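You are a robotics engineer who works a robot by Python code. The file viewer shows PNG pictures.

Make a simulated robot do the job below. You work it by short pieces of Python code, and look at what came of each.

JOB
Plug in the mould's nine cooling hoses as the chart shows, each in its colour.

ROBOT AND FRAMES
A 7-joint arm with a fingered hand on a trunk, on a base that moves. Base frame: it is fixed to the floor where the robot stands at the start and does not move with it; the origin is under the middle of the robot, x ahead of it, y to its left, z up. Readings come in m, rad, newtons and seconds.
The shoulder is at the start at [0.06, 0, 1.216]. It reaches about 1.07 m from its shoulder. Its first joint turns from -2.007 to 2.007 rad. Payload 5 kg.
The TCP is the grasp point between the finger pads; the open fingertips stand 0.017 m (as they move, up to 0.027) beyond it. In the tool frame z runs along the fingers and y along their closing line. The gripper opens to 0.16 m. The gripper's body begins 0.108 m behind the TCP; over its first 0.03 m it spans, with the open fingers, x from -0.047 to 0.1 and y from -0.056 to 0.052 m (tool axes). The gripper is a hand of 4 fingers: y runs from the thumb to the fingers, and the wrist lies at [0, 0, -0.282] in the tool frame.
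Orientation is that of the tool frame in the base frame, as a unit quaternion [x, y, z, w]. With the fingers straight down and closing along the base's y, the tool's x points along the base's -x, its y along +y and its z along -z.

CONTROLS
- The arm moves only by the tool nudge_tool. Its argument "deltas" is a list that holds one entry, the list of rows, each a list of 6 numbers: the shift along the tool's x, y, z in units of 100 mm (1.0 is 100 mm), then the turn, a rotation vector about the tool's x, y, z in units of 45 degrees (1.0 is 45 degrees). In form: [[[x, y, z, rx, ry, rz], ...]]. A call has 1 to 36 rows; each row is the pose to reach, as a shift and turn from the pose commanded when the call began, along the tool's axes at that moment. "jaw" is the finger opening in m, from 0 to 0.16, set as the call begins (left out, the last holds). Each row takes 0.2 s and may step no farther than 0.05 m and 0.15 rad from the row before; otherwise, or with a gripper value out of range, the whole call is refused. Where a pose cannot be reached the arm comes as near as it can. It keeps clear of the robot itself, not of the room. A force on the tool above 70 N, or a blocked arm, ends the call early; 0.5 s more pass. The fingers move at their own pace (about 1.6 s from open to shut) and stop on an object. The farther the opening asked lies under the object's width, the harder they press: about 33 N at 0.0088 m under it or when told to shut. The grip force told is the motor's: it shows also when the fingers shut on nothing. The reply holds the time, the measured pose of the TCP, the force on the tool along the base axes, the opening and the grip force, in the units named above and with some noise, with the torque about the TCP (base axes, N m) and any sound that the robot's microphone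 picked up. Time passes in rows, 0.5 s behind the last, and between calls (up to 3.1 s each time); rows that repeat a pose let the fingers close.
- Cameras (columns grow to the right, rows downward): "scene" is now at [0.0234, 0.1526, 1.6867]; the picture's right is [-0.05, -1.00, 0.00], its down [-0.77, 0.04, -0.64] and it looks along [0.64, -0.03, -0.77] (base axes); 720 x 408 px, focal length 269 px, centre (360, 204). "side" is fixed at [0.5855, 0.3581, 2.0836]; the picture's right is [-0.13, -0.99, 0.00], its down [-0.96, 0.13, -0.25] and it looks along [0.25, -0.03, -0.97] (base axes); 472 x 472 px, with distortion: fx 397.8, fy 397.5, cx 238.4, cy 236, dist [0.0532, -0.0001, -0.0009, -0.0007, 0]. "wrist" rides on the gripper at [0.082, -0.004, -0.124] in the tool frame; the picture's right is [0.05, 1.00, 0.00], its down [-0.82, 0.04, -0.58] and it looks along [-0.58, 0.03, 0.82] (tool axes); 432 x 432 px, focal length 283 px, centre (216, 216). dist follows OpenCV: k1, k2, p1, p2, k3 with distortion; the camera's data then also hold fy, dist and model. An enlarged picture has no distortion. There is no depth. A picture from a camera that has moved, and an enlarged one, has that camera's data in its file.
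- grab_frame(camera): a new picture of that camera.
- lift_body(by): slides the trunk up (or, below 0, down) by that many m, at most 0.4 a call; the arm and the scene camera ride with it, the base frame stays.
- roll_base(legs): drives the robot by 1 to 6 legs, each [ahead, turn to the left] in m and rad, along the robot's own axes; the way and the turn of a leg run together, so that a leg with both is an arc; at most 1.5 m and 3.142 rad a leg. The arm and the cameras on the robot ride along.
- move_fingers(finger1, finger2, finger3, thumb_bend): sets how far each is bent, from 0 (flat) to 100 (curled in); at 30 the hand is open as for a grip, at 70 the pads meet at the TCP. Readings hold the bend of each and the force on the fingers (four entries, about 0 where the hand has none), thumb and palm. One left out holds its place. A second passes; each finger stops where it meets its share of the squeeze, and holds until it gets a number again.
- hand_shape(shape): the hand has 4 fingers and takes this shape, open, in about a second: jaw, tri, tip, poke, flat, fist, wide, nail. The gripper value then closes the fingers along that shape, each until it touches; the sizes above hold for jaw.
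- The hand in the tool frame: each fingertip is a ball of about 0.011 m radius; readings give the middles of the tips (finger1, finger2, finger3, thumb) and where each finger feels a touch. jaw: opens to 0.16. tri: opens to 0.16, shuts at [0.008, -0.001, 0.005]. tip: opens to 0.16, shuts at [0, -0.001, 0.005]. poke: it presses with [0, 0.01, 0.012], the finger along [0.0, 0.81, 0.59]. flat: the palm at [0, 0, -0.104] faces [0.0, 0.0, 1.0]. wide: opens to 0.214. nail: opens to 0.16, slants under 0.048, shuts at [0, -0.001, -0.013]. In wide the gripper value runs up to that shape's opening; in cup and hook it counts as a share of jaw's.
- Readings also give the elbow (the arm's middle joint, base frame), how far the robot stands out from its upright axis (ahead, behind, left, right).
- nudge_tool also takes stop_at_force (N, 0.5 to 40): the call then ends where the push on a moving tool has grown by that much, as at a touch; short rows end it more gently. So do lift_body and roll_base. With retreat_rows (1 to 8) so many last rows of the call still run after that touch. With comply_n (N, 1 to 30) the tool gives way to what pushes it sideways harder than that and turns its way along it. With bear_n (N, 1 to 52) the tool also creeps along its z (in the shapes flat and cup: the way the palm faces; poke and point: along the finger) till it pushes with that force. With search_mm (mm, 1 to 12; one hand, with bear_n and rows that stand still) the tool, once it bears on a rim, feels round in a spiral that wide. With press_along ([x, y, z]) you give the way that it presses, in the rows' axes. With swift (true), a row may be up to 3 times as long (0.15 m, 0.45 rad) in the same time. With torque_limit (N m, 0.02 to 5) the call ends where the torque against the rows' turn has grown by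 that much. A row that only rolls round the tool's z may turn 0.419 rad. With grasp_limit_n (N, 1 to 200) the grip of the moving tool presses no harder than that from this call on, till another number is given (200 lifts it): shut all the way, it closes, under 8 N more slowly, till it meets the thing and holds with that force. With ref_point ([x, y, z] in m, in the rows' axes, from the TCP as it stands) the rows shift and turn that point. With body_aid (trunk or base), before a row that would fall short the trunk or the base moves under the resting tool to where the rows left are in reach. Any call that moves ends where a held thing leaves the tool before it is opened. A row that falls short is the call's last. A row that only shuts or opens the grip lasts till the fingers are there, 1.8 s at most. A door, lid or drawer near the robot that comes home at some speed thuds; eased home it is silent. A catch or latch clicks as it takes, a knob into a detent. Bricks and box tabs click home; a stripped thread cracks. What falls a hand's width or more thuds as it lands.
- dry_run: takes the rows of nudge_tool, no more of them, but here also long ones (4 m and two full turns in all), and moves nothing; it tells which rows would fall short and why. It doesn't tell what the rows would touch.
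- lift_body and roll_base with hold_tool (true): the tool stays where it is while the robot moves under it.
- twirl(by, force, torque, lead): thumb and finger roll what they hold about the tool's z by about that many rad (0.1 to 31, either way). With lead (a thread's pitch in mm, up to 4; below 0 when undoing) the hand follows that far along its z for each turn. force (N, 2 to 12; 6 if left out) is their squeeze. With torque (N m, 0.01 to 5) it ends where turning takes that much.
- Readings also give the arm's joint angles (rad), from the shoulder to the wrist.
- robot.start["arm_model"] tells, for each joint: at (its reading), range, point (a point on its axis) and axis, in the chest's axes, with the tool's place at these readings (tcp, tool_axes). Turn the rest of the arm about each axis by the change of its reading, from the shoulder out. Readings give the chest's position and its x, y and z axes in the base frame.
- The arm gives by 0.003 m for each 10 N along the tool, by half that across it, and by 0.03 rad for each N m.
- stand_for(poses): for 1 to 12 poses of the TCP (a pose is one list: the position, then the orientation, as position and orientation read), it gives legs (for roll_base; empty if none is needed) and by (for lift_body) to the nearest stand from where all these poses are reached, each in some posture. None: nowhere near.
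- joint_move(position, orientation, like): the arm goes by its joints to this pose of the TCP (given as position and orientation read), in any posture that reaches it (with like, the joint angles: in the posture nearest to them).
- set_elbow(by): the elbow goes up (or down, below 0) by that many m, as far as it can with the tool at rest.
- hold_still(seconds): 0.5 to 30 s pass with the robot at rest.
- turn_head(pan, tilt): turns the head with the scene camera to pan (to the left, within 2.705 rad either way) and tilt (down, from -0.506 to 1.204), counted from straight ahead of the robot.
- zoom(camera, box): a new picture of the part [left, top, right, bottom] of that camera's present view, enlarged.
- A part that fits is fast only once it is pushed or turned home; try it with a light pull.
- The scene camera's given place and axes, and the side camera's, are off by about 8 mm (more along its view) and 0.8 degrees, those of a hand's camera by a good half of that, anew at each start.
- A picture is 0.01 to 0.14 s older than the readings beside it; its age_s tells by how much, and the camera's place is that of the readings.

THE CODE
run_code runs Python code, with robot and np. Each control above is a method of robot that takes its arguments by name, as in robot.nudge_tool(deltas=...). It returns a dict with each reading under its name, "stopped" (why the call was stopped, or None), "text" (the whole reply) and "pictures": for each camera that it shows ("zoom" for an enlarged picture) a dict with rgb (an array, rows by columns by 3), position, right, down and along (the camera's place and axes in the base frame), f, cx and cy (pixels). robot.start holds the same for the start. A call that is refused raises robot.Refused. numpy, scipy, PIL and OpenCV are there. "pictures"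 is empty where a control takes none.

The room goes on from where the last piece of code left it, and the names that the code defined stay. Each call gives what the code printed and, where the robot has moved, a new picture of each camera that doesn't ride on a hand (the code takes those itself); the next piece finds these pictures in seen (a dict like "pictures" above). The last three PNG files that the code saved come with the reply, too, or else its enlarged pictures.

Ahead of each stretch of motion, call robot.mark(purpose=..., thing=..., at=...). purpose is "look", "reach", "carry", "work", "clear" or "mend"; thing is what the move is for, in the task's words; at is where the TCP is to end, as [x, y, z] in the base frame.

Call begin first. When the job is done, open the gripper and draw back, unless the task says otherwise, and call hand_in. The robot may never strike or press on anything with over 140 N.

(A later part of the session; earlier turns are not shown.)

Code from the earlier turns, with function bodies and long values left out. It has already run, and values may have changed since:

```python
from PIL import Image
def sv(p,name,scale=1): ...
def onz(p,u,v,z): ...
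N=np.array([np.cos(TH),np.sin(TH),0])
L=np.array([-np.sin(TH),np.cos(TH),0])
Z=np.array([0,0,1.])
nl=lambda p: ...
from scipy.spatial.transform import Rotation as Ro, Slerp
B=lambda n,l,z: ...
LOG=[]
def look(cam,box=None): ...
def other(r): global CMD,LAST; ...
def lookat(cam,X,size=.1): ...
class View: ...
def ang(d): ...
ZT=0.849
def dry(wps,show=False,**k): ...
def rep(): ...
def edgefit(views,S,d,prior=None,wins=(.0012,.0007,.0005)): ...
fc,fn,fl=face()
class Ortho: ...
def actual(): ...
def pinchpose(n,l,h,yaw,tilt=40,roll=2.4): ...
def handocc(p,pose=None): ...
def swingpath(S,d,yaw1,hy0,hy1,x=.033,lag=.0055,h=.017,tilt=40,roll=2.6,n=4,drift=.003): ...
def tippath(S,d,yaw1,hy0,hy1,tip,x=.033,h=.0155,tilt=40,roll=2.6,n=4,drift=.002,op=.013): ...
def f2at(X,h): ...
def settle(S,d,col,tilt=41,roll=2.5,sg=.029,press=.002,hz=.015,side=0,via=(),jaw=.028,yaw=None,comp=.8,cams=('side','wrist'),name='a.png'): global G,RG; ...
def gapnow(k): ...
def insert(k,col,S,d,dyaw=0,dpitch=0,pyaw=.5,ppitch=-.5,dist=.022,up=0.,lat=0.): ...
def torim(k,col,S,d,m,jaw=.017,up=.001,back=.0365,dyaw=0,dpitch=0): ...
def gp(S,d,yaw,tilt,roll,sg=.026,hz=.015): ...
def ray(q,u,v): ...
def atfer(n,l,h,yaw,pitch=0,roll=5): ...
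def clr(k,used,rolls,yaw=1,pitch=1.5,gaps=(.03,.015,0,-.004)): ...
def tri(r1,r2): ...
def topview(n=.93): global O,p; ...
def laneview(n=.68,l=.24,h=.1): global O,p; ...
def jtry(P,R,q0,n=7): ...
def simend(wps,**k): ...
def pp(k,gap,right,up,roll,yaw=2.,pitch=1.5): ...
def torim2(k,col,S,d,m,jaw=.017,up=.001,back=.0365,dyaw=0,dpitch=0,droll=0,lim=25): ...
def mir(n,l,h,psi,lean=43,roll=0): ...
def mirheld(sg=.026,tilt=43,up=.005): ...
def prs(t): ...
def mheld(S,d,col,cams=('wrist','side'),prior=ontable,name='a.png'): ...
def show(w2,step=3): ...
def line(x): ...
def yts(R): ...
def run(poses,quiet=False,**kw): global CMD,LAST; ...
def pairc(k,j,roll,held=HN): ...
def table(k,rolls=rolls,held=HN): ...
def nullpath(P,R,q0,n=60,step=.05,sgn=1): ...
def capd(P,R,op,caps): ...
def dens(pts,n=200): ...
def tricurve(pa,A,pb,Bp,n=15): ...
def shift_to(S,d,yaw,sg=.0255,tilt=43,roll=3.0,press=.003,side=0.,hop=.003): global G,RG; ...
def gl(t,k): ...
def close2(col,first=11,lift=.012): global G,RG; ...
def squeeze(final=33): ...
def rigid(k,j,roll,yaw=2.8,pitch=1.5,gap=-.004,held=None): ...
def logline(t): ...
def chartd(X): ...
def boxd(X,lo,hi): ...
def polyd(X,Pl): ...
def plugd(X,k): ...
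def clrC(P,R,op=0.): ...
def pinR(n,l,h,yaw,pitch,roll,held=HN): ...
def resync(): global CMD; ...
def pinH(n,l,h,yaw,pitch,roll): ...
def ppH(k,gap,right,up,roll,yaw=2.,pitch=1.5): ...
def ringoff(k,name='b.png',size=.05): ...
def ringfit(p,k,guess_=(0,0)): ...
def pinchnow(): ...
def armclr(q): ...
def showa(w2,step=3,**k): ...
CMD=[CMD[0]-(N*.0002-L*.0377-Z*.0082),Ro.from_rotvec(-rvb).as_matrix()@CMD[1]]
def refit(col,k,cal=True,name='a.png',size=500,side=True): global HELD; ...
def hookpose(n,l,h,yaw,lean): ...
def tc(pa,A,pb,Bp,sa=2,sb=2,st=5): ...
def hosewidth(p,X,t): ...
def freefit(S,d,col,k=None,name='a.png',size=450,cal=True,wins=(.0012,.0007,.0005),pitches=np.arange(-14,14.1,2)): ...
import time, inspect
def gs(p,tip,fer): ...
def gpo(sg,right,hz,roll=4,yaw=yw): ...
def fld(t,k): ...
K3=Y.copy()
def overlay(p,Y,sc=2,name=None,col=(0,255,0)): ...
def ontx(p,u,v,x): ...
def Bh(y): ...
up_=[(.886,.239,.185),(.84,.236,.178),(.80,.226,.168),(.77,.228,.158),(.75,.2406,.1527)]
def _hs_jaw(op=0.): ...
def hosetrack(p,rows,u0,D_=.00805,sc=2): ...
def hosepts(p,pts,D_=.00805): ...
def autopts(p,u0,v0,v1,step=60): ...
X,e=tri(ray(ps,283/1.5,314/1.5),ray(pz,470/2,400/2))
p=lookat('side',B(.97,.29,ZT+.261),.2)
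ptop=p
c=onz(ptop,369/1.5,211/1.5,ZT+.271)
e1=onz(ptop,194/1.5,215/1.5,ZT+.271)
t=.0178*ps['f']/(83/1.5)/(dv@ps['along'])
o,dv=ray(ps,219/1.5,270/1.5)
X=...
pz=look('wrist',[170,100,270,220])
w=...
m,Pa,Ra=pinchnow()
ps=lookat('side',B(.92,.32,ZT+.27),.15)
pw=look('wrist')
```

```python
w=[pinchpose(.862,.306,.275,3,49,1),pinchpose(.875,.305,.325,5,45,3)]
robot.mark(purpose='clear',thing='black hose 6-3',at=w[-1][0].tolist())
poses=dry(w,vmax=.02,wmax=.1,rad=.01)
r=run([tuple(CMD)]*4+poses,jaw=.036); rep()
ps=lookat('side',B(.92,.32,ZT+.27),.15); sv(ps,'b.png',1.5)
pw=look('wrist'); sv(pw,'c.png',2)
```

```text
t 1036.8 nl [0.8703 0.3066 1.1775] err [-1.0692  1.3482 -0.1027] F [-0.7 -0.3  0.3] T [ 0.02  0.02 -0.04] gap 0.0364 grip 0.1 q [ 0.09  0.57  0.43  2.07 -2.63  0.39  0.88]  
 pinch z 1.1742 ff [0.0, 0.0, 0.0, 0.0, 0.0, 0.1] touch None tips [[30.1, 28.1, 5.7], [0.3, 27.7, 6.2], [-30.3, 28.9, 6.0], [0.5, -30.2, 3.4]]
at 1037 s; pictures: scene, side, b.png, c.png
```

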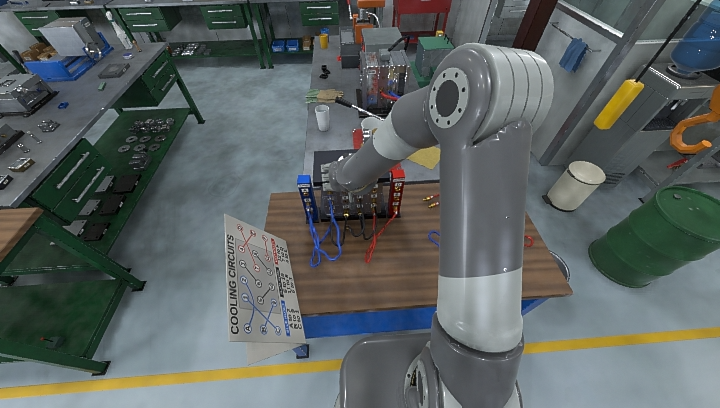

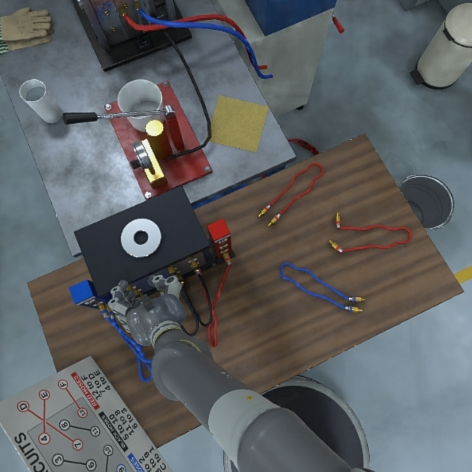

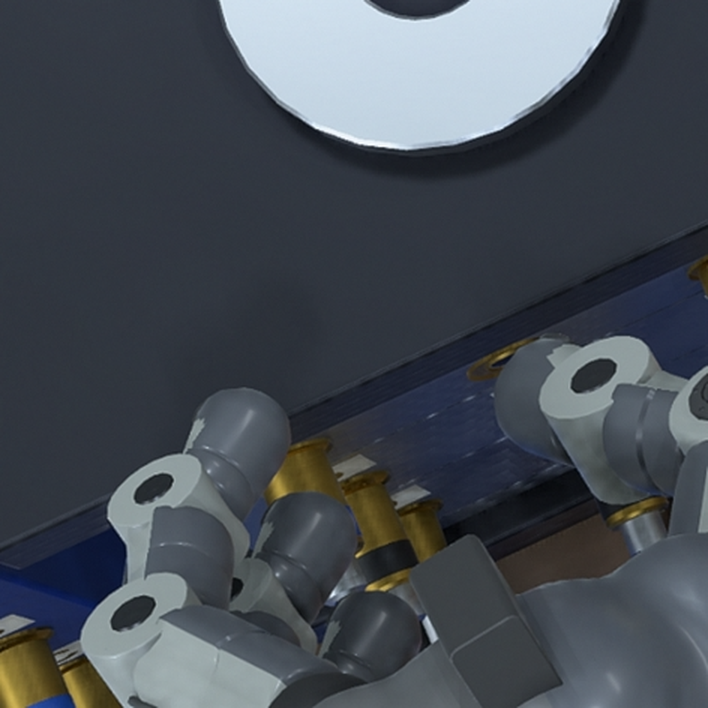

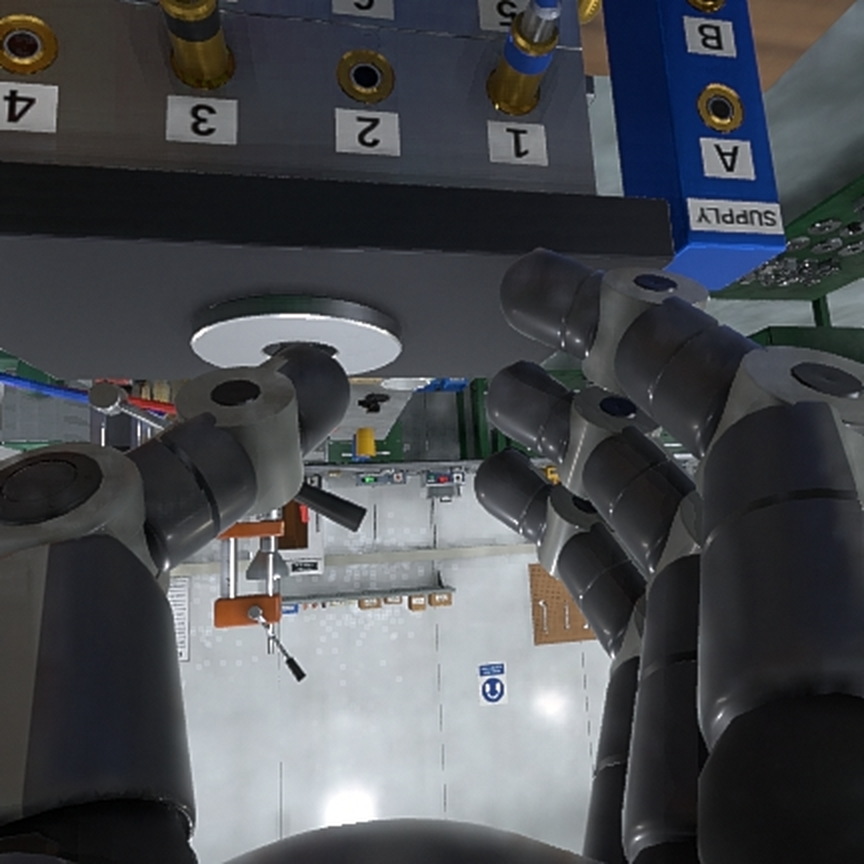

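```python
print(LOG[-1][-200:]); print(r.get('heard'))
pc=lookat('scene',B(.82,.28,ZT+.07),.14); sv(pc,'a.png',1.5)
ps=lookat('side',B(.82,.28,ZT+.07),.2); sv(ps,'b.png',1.5)
```

```text
3]
stands out: [0.742, 0.302, 0.345, 0.345]
chest position: [0.1153, 0.1835, 1.3768]
chest axes: [[0.9553, 0.2958, -0.0001], [-0.2958, 0.9553, 0.0], [0.0001, 0.0, 1.0]]
head pan, tilt: [-0.051, 0.876]
None
at 1037 s; pictures: a.png, b.png
```

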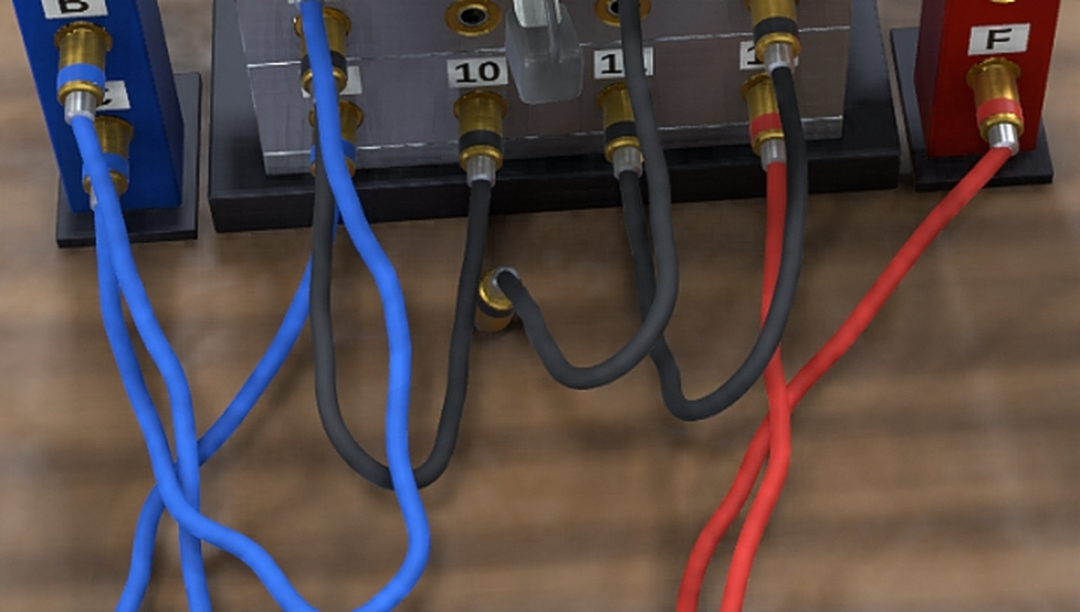

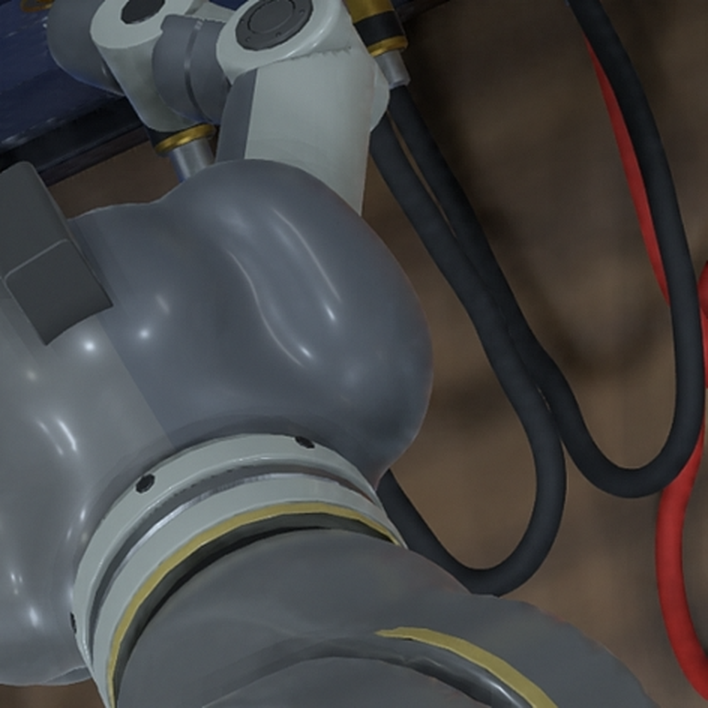

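```python
from scipy.optimize import minimize, least_squares
NS=13;LH=.312;ds=LH/NS
def restR(mid=.5,rad=.022,turn=184):
    s=(np.arange(NS))*ds;L_=rad*np.pi
    cum=np.clip((s+ds/2-(mid*LH-L_/2))/L_,0,1)*np.radians(turn);return np.diff(np.r_[0,cum])
def chain(x,phi,k0):
    # frame: x along hose (starts -n), z normal of hairpin plane
    R=Ro.from_rotvec([phi,0,0]).as_matrix()@np.diag([-1,1,-1.]);p=np.array([.886,.239,.185]);P=[p]
    D=Ro.from_rotvec(x.reshape(-1,3)).as_matrix();K=Ro.from_rotvec(np.c_[0*k0,0*k0,k0]).as_matrix()
    for i in range(NS): R=R@K[i]@D[i];p=p+R[:,0]*ds;P.append(p)
    return np.array(P)
def solve(W,w_,phi,k0,end=None,x0=None,gj=.8,kk=2e6):
    wt=np.sqrt(np.tile([gj,1,1],NS)/ds*np.r_[[2.]*3,np.ones(3*NS-3)])
    def E(x):
        P=chain(x,phi,k0);e=.5*np.sum((wt*x)**2)+w_/NS*np.sum(P[1:,2]+P[:-1,2])/2+W*P[-1,2]
        if end is not None: e+=.5*kk*np.sum((P[-1]-end)**2)
        return e
    s=minimize(E,np.zeros(3*NS) if x0 is None else x0,method='BFGS',options=dict(gtol=1e-3));P=chain(s.x,phi,k0)
    return P,s.x,(None if end is None else kk*(P[-1]-end))
obs=np.vstack([K3[::6],[(.77,.228,.158),(.80,.226,.168),(.84,.236,.178)]]);endo=np.array([.842,.291,.054])
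def dist(P,Y):
    Pd=np.vstack([np.linspace(P[i],P[i+1],12) for i in range(NS)]);return np.linalg.norm(Pd[None]-Y[:,None],axis=2).min(1)
t0=time.time();res=[]
k0=restR()
for phi in (0,-15,15,30):
  for W,w_ in [(50,20),(70,30),(100,40)]:
    P,x,_=solve(W,w_,np.radians(phi),k0);print(phi,W,w_,P[-1].round(3),P[NS//2].round(3),dist(P,obs).mean().round(4))
print(time.time()-t0)
```

```text
0 50 20 [0.853 0.271 0.081] [0.745 0.249 0.179] 0.0241
0 70 30 [0.843 0.27  0.058] [0.745 0.246 0.169] 0.0135
0 100 40 [0.834 0.267 0.031] [0.747 0.242 0.154] 0.0093
-15 50 20 [0.852 0.267 0.074] [0.744 0.248 0.176] 0.0197
-15 70 30 [0.843 0.265 0.052] [0.745 0.246 0.167] 0.0116
-15 100 40 [0.834 0.263 0.027] [0.747 0.242 0.153] 0.0123
15 50 20 [0.853 0.275 0.088] [0.745 0.249 0.182] 0.0294
15 70 30 [0.843 0.273 0.064] [0.745 0.247 0.171] 0.0169
15 100 40 [0.833 0.271 0.036] [0.747 0.242 0.156] 0.0074
30 50 20 [0.855 0.276 0.098] [0.746 0.249 0.186] 0.035
30 70 30 [0.843 0.276 0.072] [0.745 0.247 0.175] 0.0215
30 100 40 [0.833 0.275 0.042] [0.747 0.242 0.158] 0.008
10.241179466247559
at 1037 s; pictures: none, as the robot has not moved
```

```python
t0=time.time();cache={'x':None}
def resid(v):
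    P,x,_=solve(v[0],v[1],np.radians(v[2]),restR(v[3],.022,v[4]),x0=cache['x']);cache['x']=x
    return np.r_[dist(P,obs),(P[-1]-endo)*1.5,(v[3]-.5)*.1,(v[4]-180)*.0002]*1e3
s=least_squares(resid,[70,60,20,.5,176],diff_step=.02,x_scale=[10,10,10,.03,5],max_nfev=14);v=s.x;print(v.round(2),np.round(s.fun,1),time.time()-t0)
k0=restR(v[3],.022,v[4]);RV=v.copy()
P,x,_=solve(0,v[1],np.radians(v[2]),k0);print('unloaded end',P[-1].round(3))
for end in [(.917,.325,.27),(.905,.325,.27),(.917,.29,.27),(.917,.36,.27),(.917,.24,.27),(.917,.20,.27),(.95,.33,.27),(.886,.299,.125)]:
    P,x1,F=solve(0,v[1],np.radians(v[2]),k0,end=np.array(end),x0=x);print(end,'force on plug',F.round(1),'end dir',((P[-1]-P[-2])/ds).round(2),'s=.048',P[-3].round(3),'apex',P[P[:,0].argmin()].round(3))
```

```text
[ 58.21  63.    20.56   0.5  172.39] [ 1.6  3.1  1.6  0.7  1.4  1.4  1.5  1.6  0.9  3.6  5.6 10.4  2.7  0.5  1.3 -1.7  0.5 -1.5] 21.40334439277649
unloaded end [0.878 0.306 0.168]
(0.917, 0.325, 0.27) force on plug [-132.9  -38.5  -91.7] end dir [0.93 0.03 0.38] s=.048 [0.872 0.324 0.252] apex [0.771 0.309 0.216]
(0.905, 0.325, 0.27) force on plug [-111.5  -39.6  -89.6] end dir [0.91 0.06 0.42] s=.048 [0.861 0.322 0.25 ] apex [0.764 0.301 0.209]
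(0.917, 0.29, 0.27) force on plug [-141.     1.   -83.7] end dir [ 0.94 -0.16  0.3 ] s=.048 [0.872 0.298 0.256] apex [0.769 0.298 0.226]
(0.917, 0.36, 0.27) force on plug [-132.1  -82.1  -99.7] end dir [0.88 0.23 0.41] s=.048 [0.874 0.349 0.25 ] apex [0.776 0.318 0.211]
(0.917, 0.24, 0.27) force on plug [-159.7   49.7  -64.6] end dir [ 0.94 -0.33  0.13] s=.048 [0.872 0.256 0.265] apex [0.768 0.268 0.248]
(0.917, 0.2, 0.27) force on plug [-165.8   72.7  -50.5] end dir [ 0.94 -0.34  0.04] s=.048 [0.872 0.216 0.269] apex [0.769 0.227 0.255]
(0.95, 0.33, 0.27) force on plug [-191.5  -40.3  -96. ] end dir [ 0.96 -0.01  0.29] s=.048 [0.904 0.331 0.256] apex [0.796 0.327 0.231]
(0.886, 0.299, 0.125) force on plug [-28.2  -4.7  20.4] end dir [ 0.97  0.05 -0.24] s=.048 [0.839 0.297 0.136] apex [0.748 0.281 0.151]
at 1037 s; pictures: none, as the robot has not moved
```

```python
w=[pinchpose(.82,.297,.275,3,28,-8),pinchpose(.795,.288,.205,2,12,-20)]
robot.mark(purpose='mend',thing='black hose 6-3, second plug by its ferrule',at=B(.842,.28,ZT+.051).tolist())
r=run(dry(w,vmax=.026,wmax=.11,show=True),jaw=.02); rep(); print(r['bend'])
r=other(robot.move_fingers(finger3=100)); rep(); print(r['bend'])
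pw=look('wrist'); sv(pw,'c.png',2)
pz2=look('wrist',[160,40,290,190]); overlay(pz2,K3[::2],name='a.png')
```

```text
8 rows
[[-0.01  0.55  0.33  2.06 -2.49  0.32  0.82  0.  ]
 [-1.03  0.76 -0.81  1.98 -1.92 -0.33  0.97  0.  ]
 [-1.15  1.06 -0.98  1.8  -2.09 -0.73  1.5   0.  ]]
t 1039.4 nl [0.7929 0.2906 1.0573] err [-0.9603  0.2821 -1.0981] F [-0.7  0.4  0. ] T [-0.03  0.01  0.  ] gap 0.02 grip 0.0 q [-0.27  0.79  0.22  1.77 -1.07  0.78 -0.74]  
 pinch z 1.0534 ff [0.0, 0.0, 0.0, 0.0, 0.0, 0.0] touch None tips [[30.9, 19.7, 6.1], [0.0, 20.7, 5.8], [-30.1, 20.4, 6.4], [0.0, -22.3, 4.5]]
[65.0, 65.0, 65.0, 65.0]
 pinch z 1.0535 ff [0.0, 0.0, 0.0, 0.0, 0.1, 0.0] touch None tips [[30.9, 19.7, 6.1], [0.0, 20.7, 5.8], [-30.2, -3.8, -4.4], [0.0, -22.3, 4.5]]
[65.0, 65.0, 77.0, 65.0]
at 1041 s; pictures: scene, side, c.png, a.png
```

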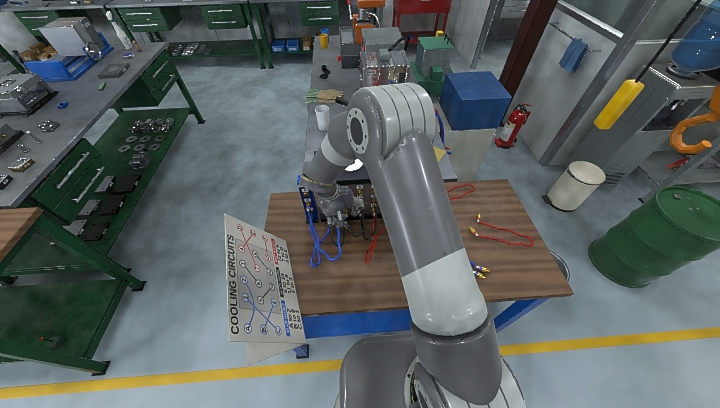

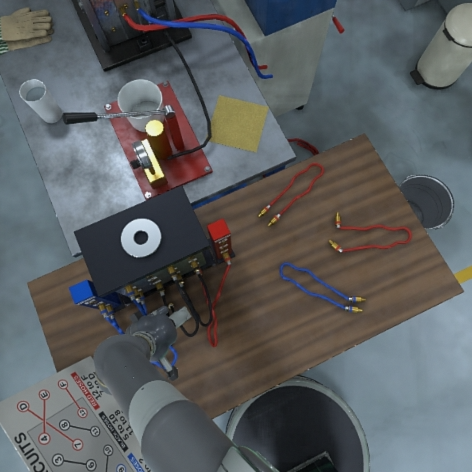

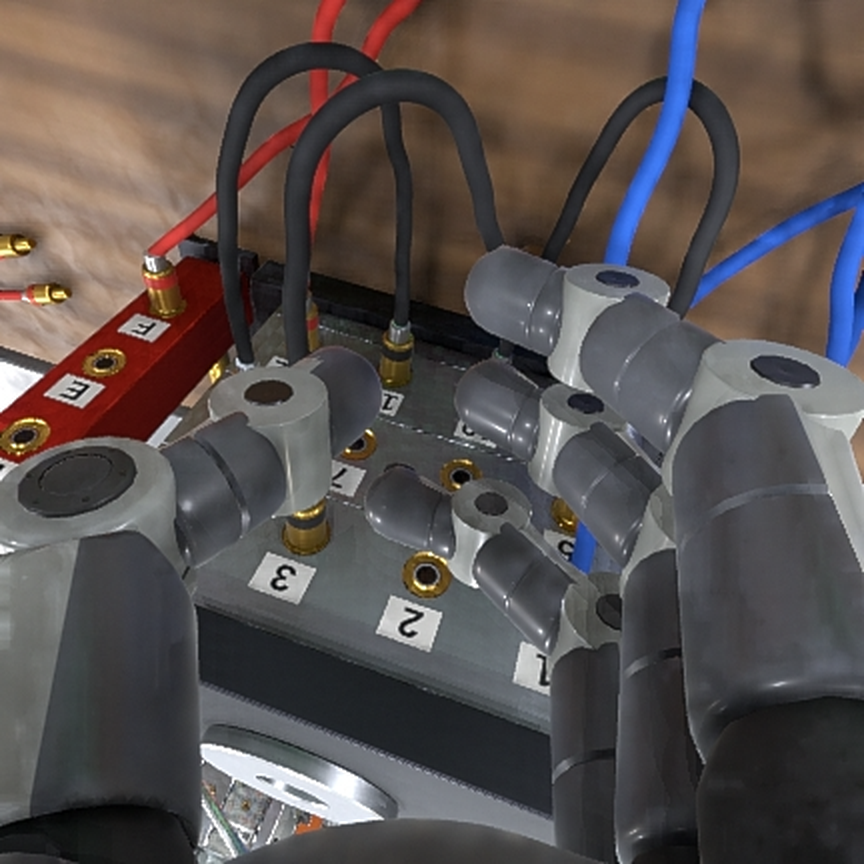

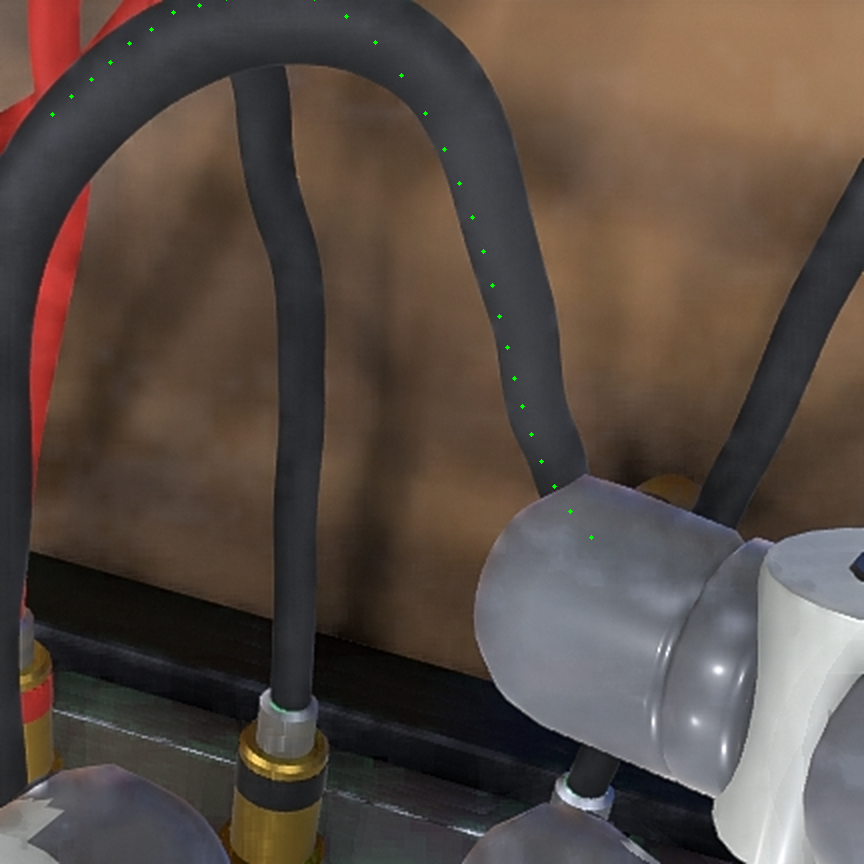

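```python
tip=onz(pc,492/1.5,326/1.5,ZT+.002);print('tip',nl(tip)-[0,0,ZT])
o,dv=ray(pc,508/1.5,273/1.5);b=(tip-o)@dv;c=np.sqrt(.0515**2-np.sum((o+dv*b-tip)**2));Fe=o+dv*(b-c);print('fer',nl(Fe)-[0,0,ZT])
pc2=lookat('scene',B(.82,.28,ZT+.07),.14); sv(pc2,'a.png',1.5)
h10=[(.886,.299,.065),(.84,.307,.06),(.80,.315,.057),(.77,.321,.055)]
caps=[('up%d'%i,Bh(up_[i])+L*.003,Bh(up_[i+1])+L*.003,.004) for i in range(4)]+[('h10',Bh(h10[0]),Bh(h10[3]),.004),('h11',Bh((.886,.239,.065)),Bh((.77,.22,.07)),.004),('p1',Bh((.89,.359,.185)),Bh((.92,.359,.185)),.009),('p5',Bh((.89,.359,.125)),Bh((.92,.359,.125)),.009),('p3',Bh((.89,.239,.185)),Bh((.92,.239,.185)),.009),('h5',Bh((.886,.359,.125)),Bh((.80,.365,.10)),.004),('h1',Bh((.886,.359,.185)),Bh((.80,.34,.165)),.004)]
for a in [(.80,.288,.13,2,12,-26),(.807,.286,.097,2,12,-26),(.822,.283,.078,0,12,-20),(.836,.279,.062,-2,13,-12),(.84,.278,.051,-2,14,-8)]:
    G,RG=pinchpose(*a);print(a,[(a_,b,float(c)) for a_,b,c in capd(G,RG,.009,caps) if c<8])
```

```text
tip [0.8573 0.3002 0.002 ]
fer [0.8489 0.2918 0.0521]
(0.8, 0.288, 0.13, 2, 12, -26) [('h1', 'f3', 0.5)]
(0.807, 0.286, 0.097, 2, 12, -26) [('up1', 'th', 6.1), ('up2', 'th', 6.1), ('h5', 'f3', 2.2), ('h1', 'f3', 5.4)]
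(0.822, 0.283, 0.078, 0, 12, -20) [('up1', 'th', 0.4), ('up2', 'th', 2.9), ('h10', 'f2', -1.8), ('h5', 'f3', -4.3), ('h1', 'f3', -8.4)]
(0.836, 0.279, 0.062, -2, 13, -12) [('up1', 'th', -4.7), ('up2', 'th', 1.5), ('h10', 'f3', -12.9), ('h11', 'th', 6.4), ('h5', 'f3', 2.4), ('h1', 'f2', -8.5)]
(0.84, 0.278, 0.051, -2, 14, -8) [('up0', 'palm', -1.7), ('up1', 'th', -7.5), ('up2', 'th', -1.7), ('h10', 'f1', -11.0), ('h11', 'th', -2.8), ('h1', 'palm', -6.6)]
at 1041 s; pictures: a.png
```

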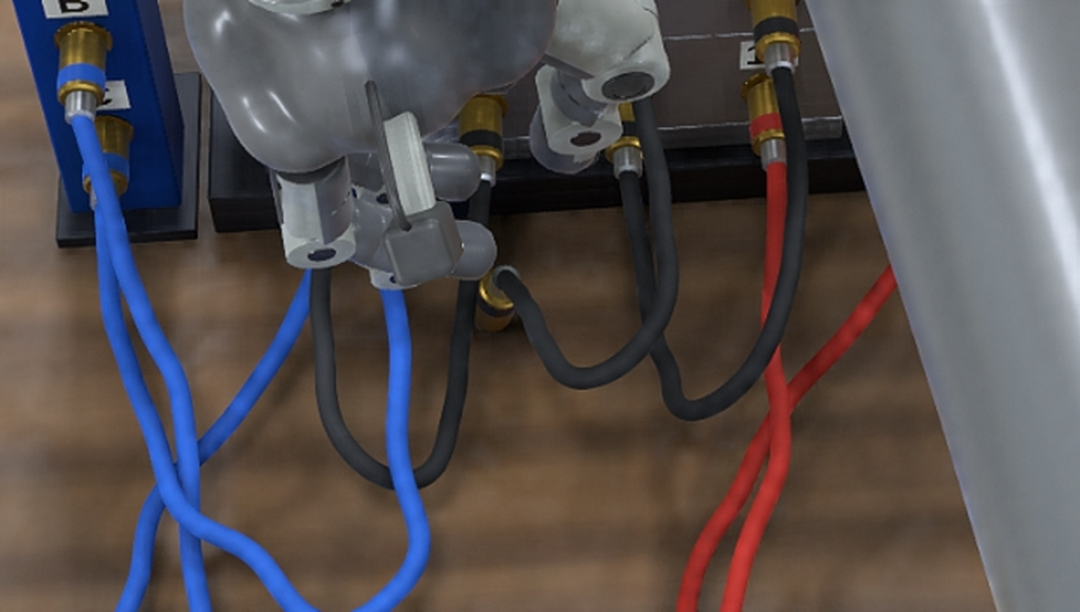

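```python
w=[pinchpose(.803,.288,.135,2,12,-26),pinchpose(.812,.286,.098,2,12,-26),pinchpose(.827,.283,.079,0,13,-20),pinchpose(.839,.281,.066,-1,14,-14)]
r=run(dry(w,vmax=.016,wmax=.08,rad=.012,show=True)); rep(); print(r['bend'])
pw=look('wrist'); sv(pw,'c.png',2)
pz4=look('wrist',[160,130,260,260]); sv(pz4,'a.png',2)
pc2=lookat('scene',B(.82,.28,ZT+.07),.14); sv(pc2,'b.png',1.5)
```

```text
11 rows
[[-0.29  0.82  0.21  1.74 -1.08  0.8  -0.74  0.  ]
 [-0.35  0.94  0.15  1.67 -1.13  0.82 -0.68  0.  ]
 [-0.38  1.04  0.12  1.59 -1.16  0.81 -0.64  0.  ]
 [-0.27  1.1   0.16  1.56 -1.13  0.63 -0.58  0.  ]]
t 1043.3 nl [0.8376 0.2833 0.919 ] err [-0.1635  0.4235 -0.5819] F [-1.6 -0.2  1.6] T [0.05 0.04 0.07] gap 0.0375 grip 0.1 q [-0.23  1.1   0.17  1.57 -1.12  0.55 -0.57]  
 pinch z 0.9153 ff [0.1, 0.0, 0.0, 0.0, 0.0, 0.0] touch None tips [[30.9, 19.7, 6.1], [0.0, 20.7, 5.8], [-30.2, -25.1, -35.3], [0.5, -22.8, 3.5]]
[65.0, 65.0, 93.0, 65.0]
at 1043 s; pictures: scene, side, c.png, a.png, b.png
```

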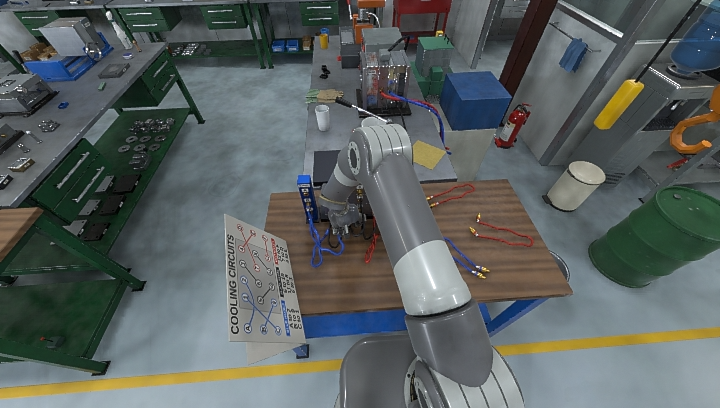

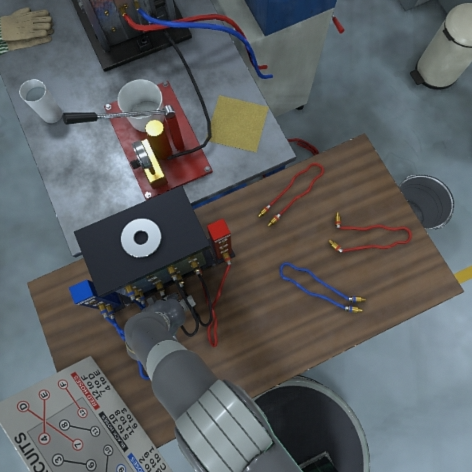

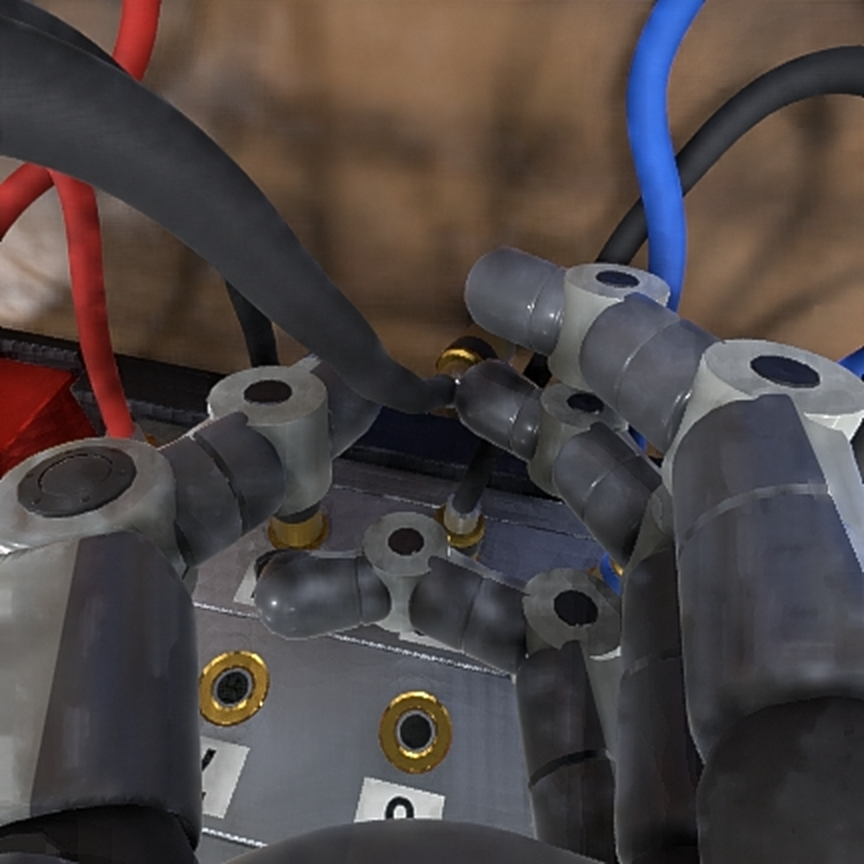

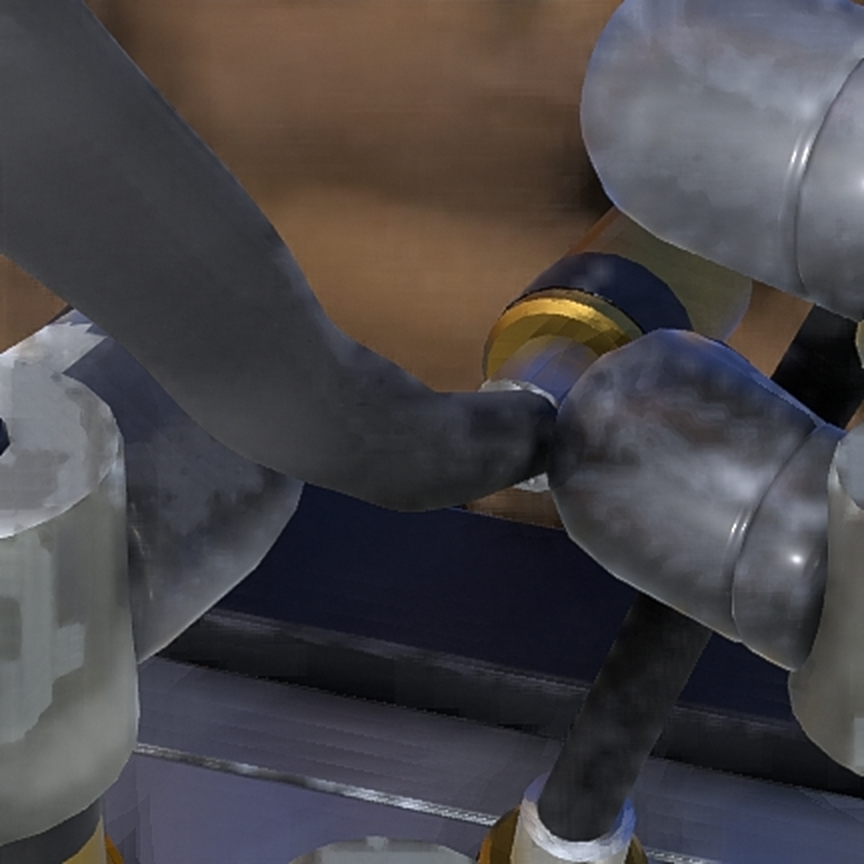

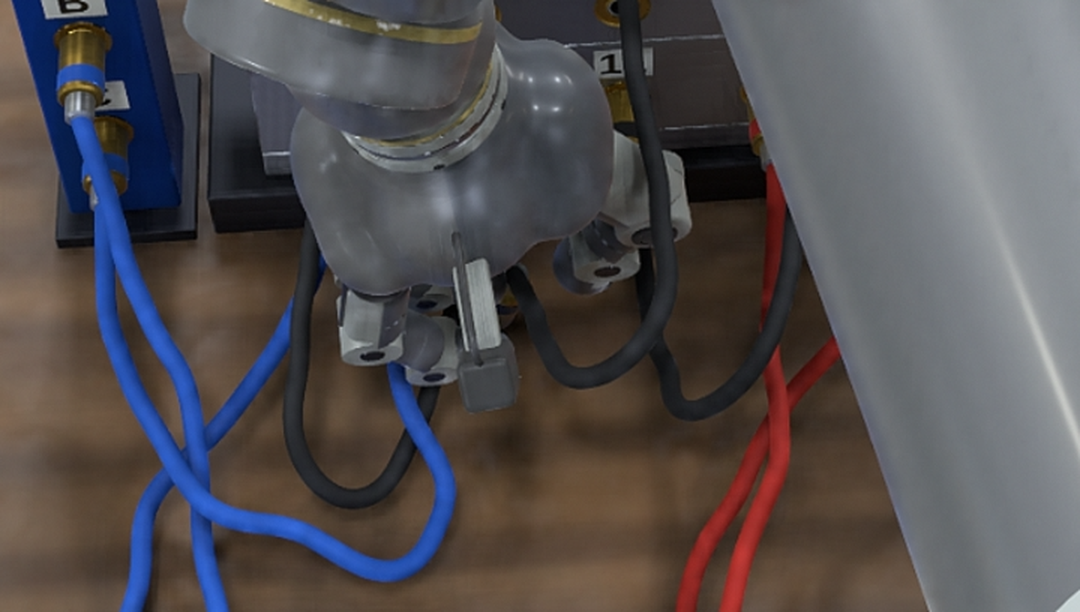

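```python
P,R=actual()
def ferfit(p,u,v,tip,name='a.png'):
    P,R=actual();o,dv=ray(p,u/2,v/2);b=(tip-o)@dv;c=np.sqrt(max(.0515**2-np.sum((o+dv*b-tip)**2),0));Fe=o+dv*(b-c)
    d=(tip-Fe)/np.linalg.norm(tip-Fe);S=Fe+d*.037
    pw=lookat('wrist',S-d*.022,.045);v=View(pw,'k',S,d,occ=handocc(pw,(P,R)),marg=.008)
    pr=lambda S,d:np.array([((S+d*.014)[2]-ZT-.002)/.0005,(S+d*.014-tip)@N/.003,(S+d*.014-tip)@L/.003])
    S1,d1=edgefit([v],S,d,prior=pr,wins=(.001,.0006))
    Image.fromarray(np.hstack([v.show(S,d,size=500),v.show(S1,d1,size=500)])).save(name)
    for s_,d_ in ((S,d),(S1,d1)): print('fer end',(nl(s_-d_*.037)-[0,0,ZT]).round(4),'tool',(R.T@(s_-d_*.037-P)*1e3).round(1),'dir tool',(R.T@d_).round(2),ang(d_))
    return S1,d1
S,d=ferfit(pz4,516,437,tip)
```

```text
fer end [0.849  0.2894 0.0517] tool [-7.4  8.8 20. ] dir tool [0.06 0.38 0.92] (52.2, -74.7)
fer end [0.8494 0.2899 0.0511] tool [-7.7  9.4 20.6] dir tool [0.05 0.4  0.92] (53.6, -73.4)
at 1043 s; pictures: a.png
```

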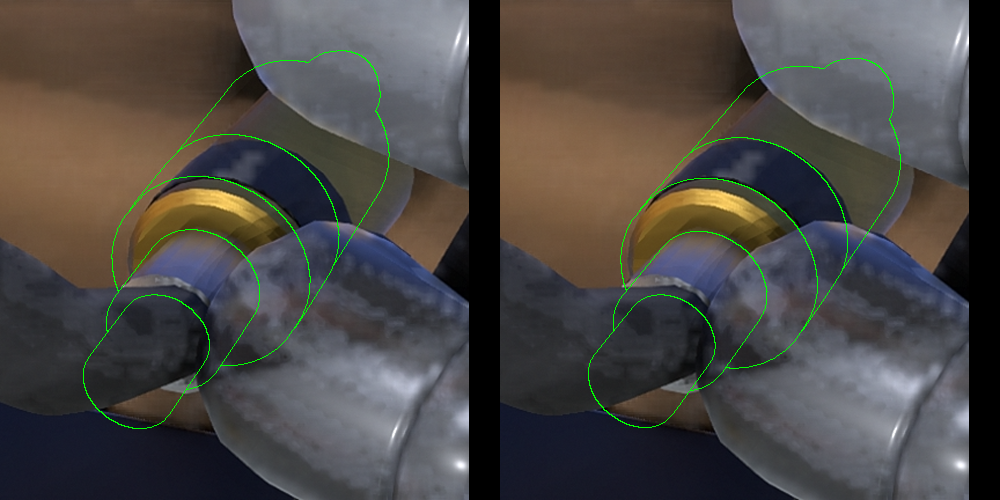

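```python
Fe=nl(S-d*.037)-[0,0,ZT];Tg=nl(S-d*.0355)-[0,0,ZT];print(Tg)
w=[pinchpose(Tg[0]-.004,Tg[1]-.003,.062,0,14,-10),pinchpose(Tg[0]-.0005,Tg[1]-.0015,Tg[2]+.0005,0,14,-5)]
r=run(dry(w,vmax=.007,wmax=.05,rad=.005)); rep(); print(r['bend'])
pw=look('wrist'); sv(pw,'c.png',2)
pz4=look('wrist',[160,130,260,260]); sv(pz4,'a.png',2)
```

```text
[0.8496 0.2902 0.0497]
t 1044.7 nl [0.8477 0.2912 0.9059] err [-0.2409  1.3297  1.8692] F [-5.4 -1.5  3.7] T [ 0.1  -0.01  0.11] gap 0.0375 grip 0.0 q [-0.11  1.13  0.25  1.57 -1.08  0.4  -0.61]  
 pinch z 0.9006 ff [0.1, 0.0, 0.1, 0.1, 0.0, 0.0] touch None tips [[30.9, 19.7, 6.1], [-0.2, 17.8, 4.9], [-29.7, -26.5, -48.6], [0.5, -22.8, 3.5]]
[65.0, 66.0, 98.0, 65.0]
at 1045 s; pictures: scene, side, c.png, a.png
```

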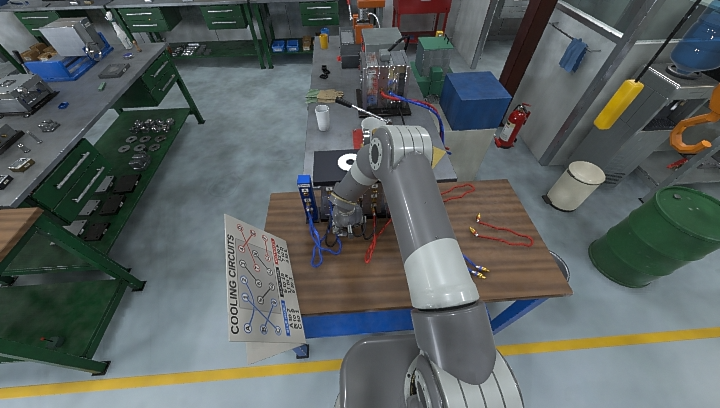

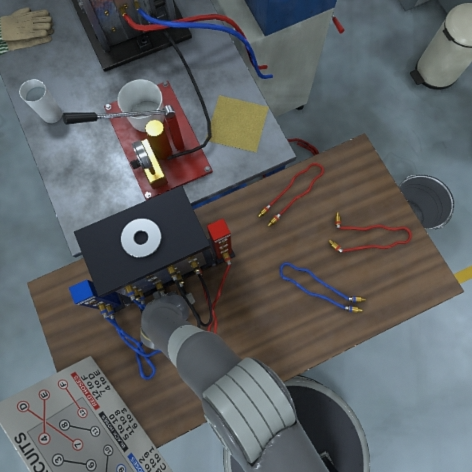

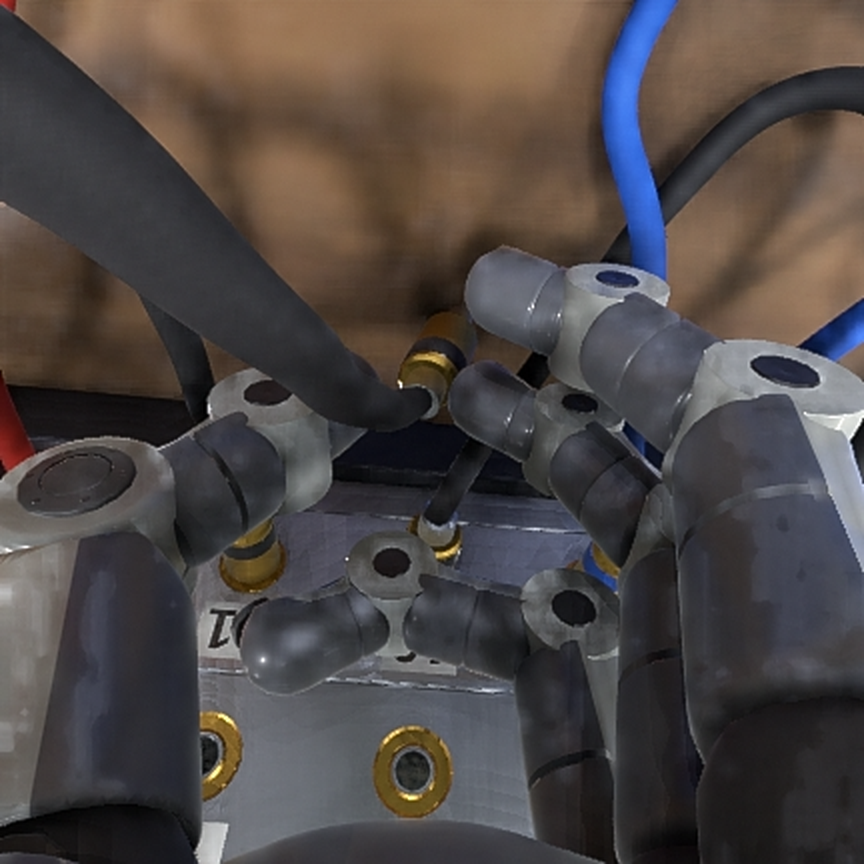

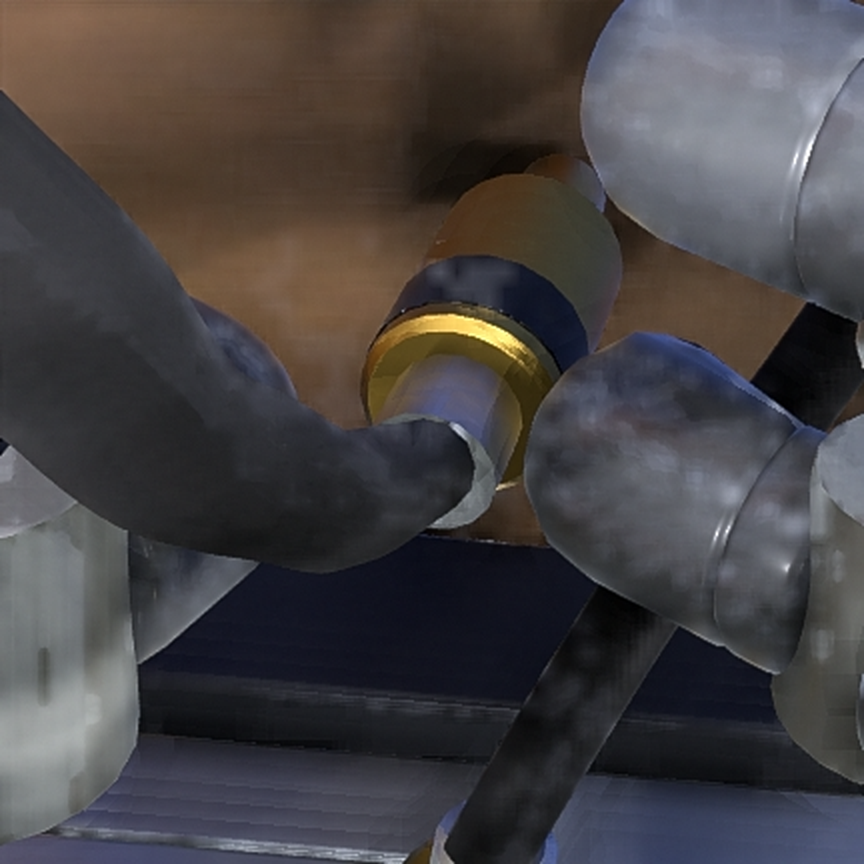

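```python
tip=onz(pz4,566/2,190/2,ZT+.003);print(nl(tip)-[0,0,ZT])
S,d=ferfit(pz4,434,472,tip)
m,Pa,Ra=pinchnow(); v=m-S; y=Ra[:,1]-d*(Ra[:,1]@d); y/=np.linalg.norm(y); print('back %.1f lat %.1f up %.1f'%(-v@d*1e3,v@y*1e3,v@np.cross(d,y)*1e3),'m tool',(Ra.T@(m-Pa)*1e3).round(1))
```

```text
[0.8585 0.3048 0.003 ]
fer end [0.8492 0.2936 0.0524] tool [-1.2  1.7  4.6] dir tool [0.06 0.24 0.97] (50.4, -73.6)
fer end [0.8503 0.2935 0.0514] tool [-2.   1.6  5.8] dir tool [0.07 0.23 0.97] (52.5, -74.4)
back 38.7 lat -1.3 up -2.2 m tool [ 0.1 -0.1  4.3]
at 1045 s; pictures: a.png
```

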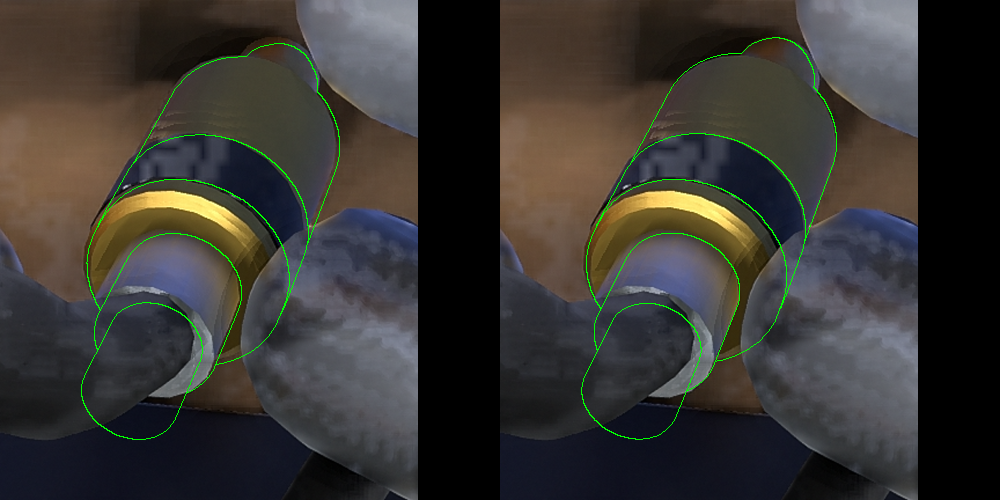

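```python
P0,R0=CMD[0].copy(),CMD[1].copy()
r=run([(P0+R0@np.array([-.0024,.0012,.004]),R0)]); rep()
S,d=ferfit(lookat('wrist',S-d*.03,.06),432,432,tip) if False else (S,d)
m,Pa,Ra=pinchnow(); v=m-S; print('back %.1f lat %.1f up %.1f'%(-v@d*1e3,v@y*1e3,v@np.cross(d,y)*1e3))
r=other(robot.move_fingers(finger2=78,thumb_bend=78)); rep(); print(r['bend'],r['grasp_force'])
pz4=look('wrist',[160,130,260,260]); sv(pz4,'a.png',2)
```

```text
t 1045.5 nl [0.8509 0.2918 0.9022] err [-0.2665  0.8137  1.5085] F [-5.1 -1.6  4.4] T [0.12 0.04 0.13] gap 0.0375 grip 0.1 q [-0.11  1.15  0.25  1.55 -1.08  0.4  -0.62]  
 pinch z 0.8966 ff [0.1, 0.0, 0.0, 0.0, 0.0, 0.0] touch None tips [[30.9, 19.7, 6.1], [-0.2, 17.8, 4.9], [-29.7, -25.7, -53.5], [0.5, -22.8, 3.5]]
back 34.5 lat -2.8 up 0.7
 pinch z 0.8961 ff [0.0, 5.9, 0.0, 0.0, 2.6, 0.1] touch [None, [0.0002, 0.0078, 0.0045], None, [-0.0007, -0.005, 0.0051]] tips [[30.9, 19.7, 6.1], [0.1, 16.0, 5.2], [-29.7, -25.7, -53.5], [-0.8, -11.0, 0.7]]
[65.0, 68.0, 100.0, 68.0] 4.1
at 1047 s; pictures: scene, side, a.png
```

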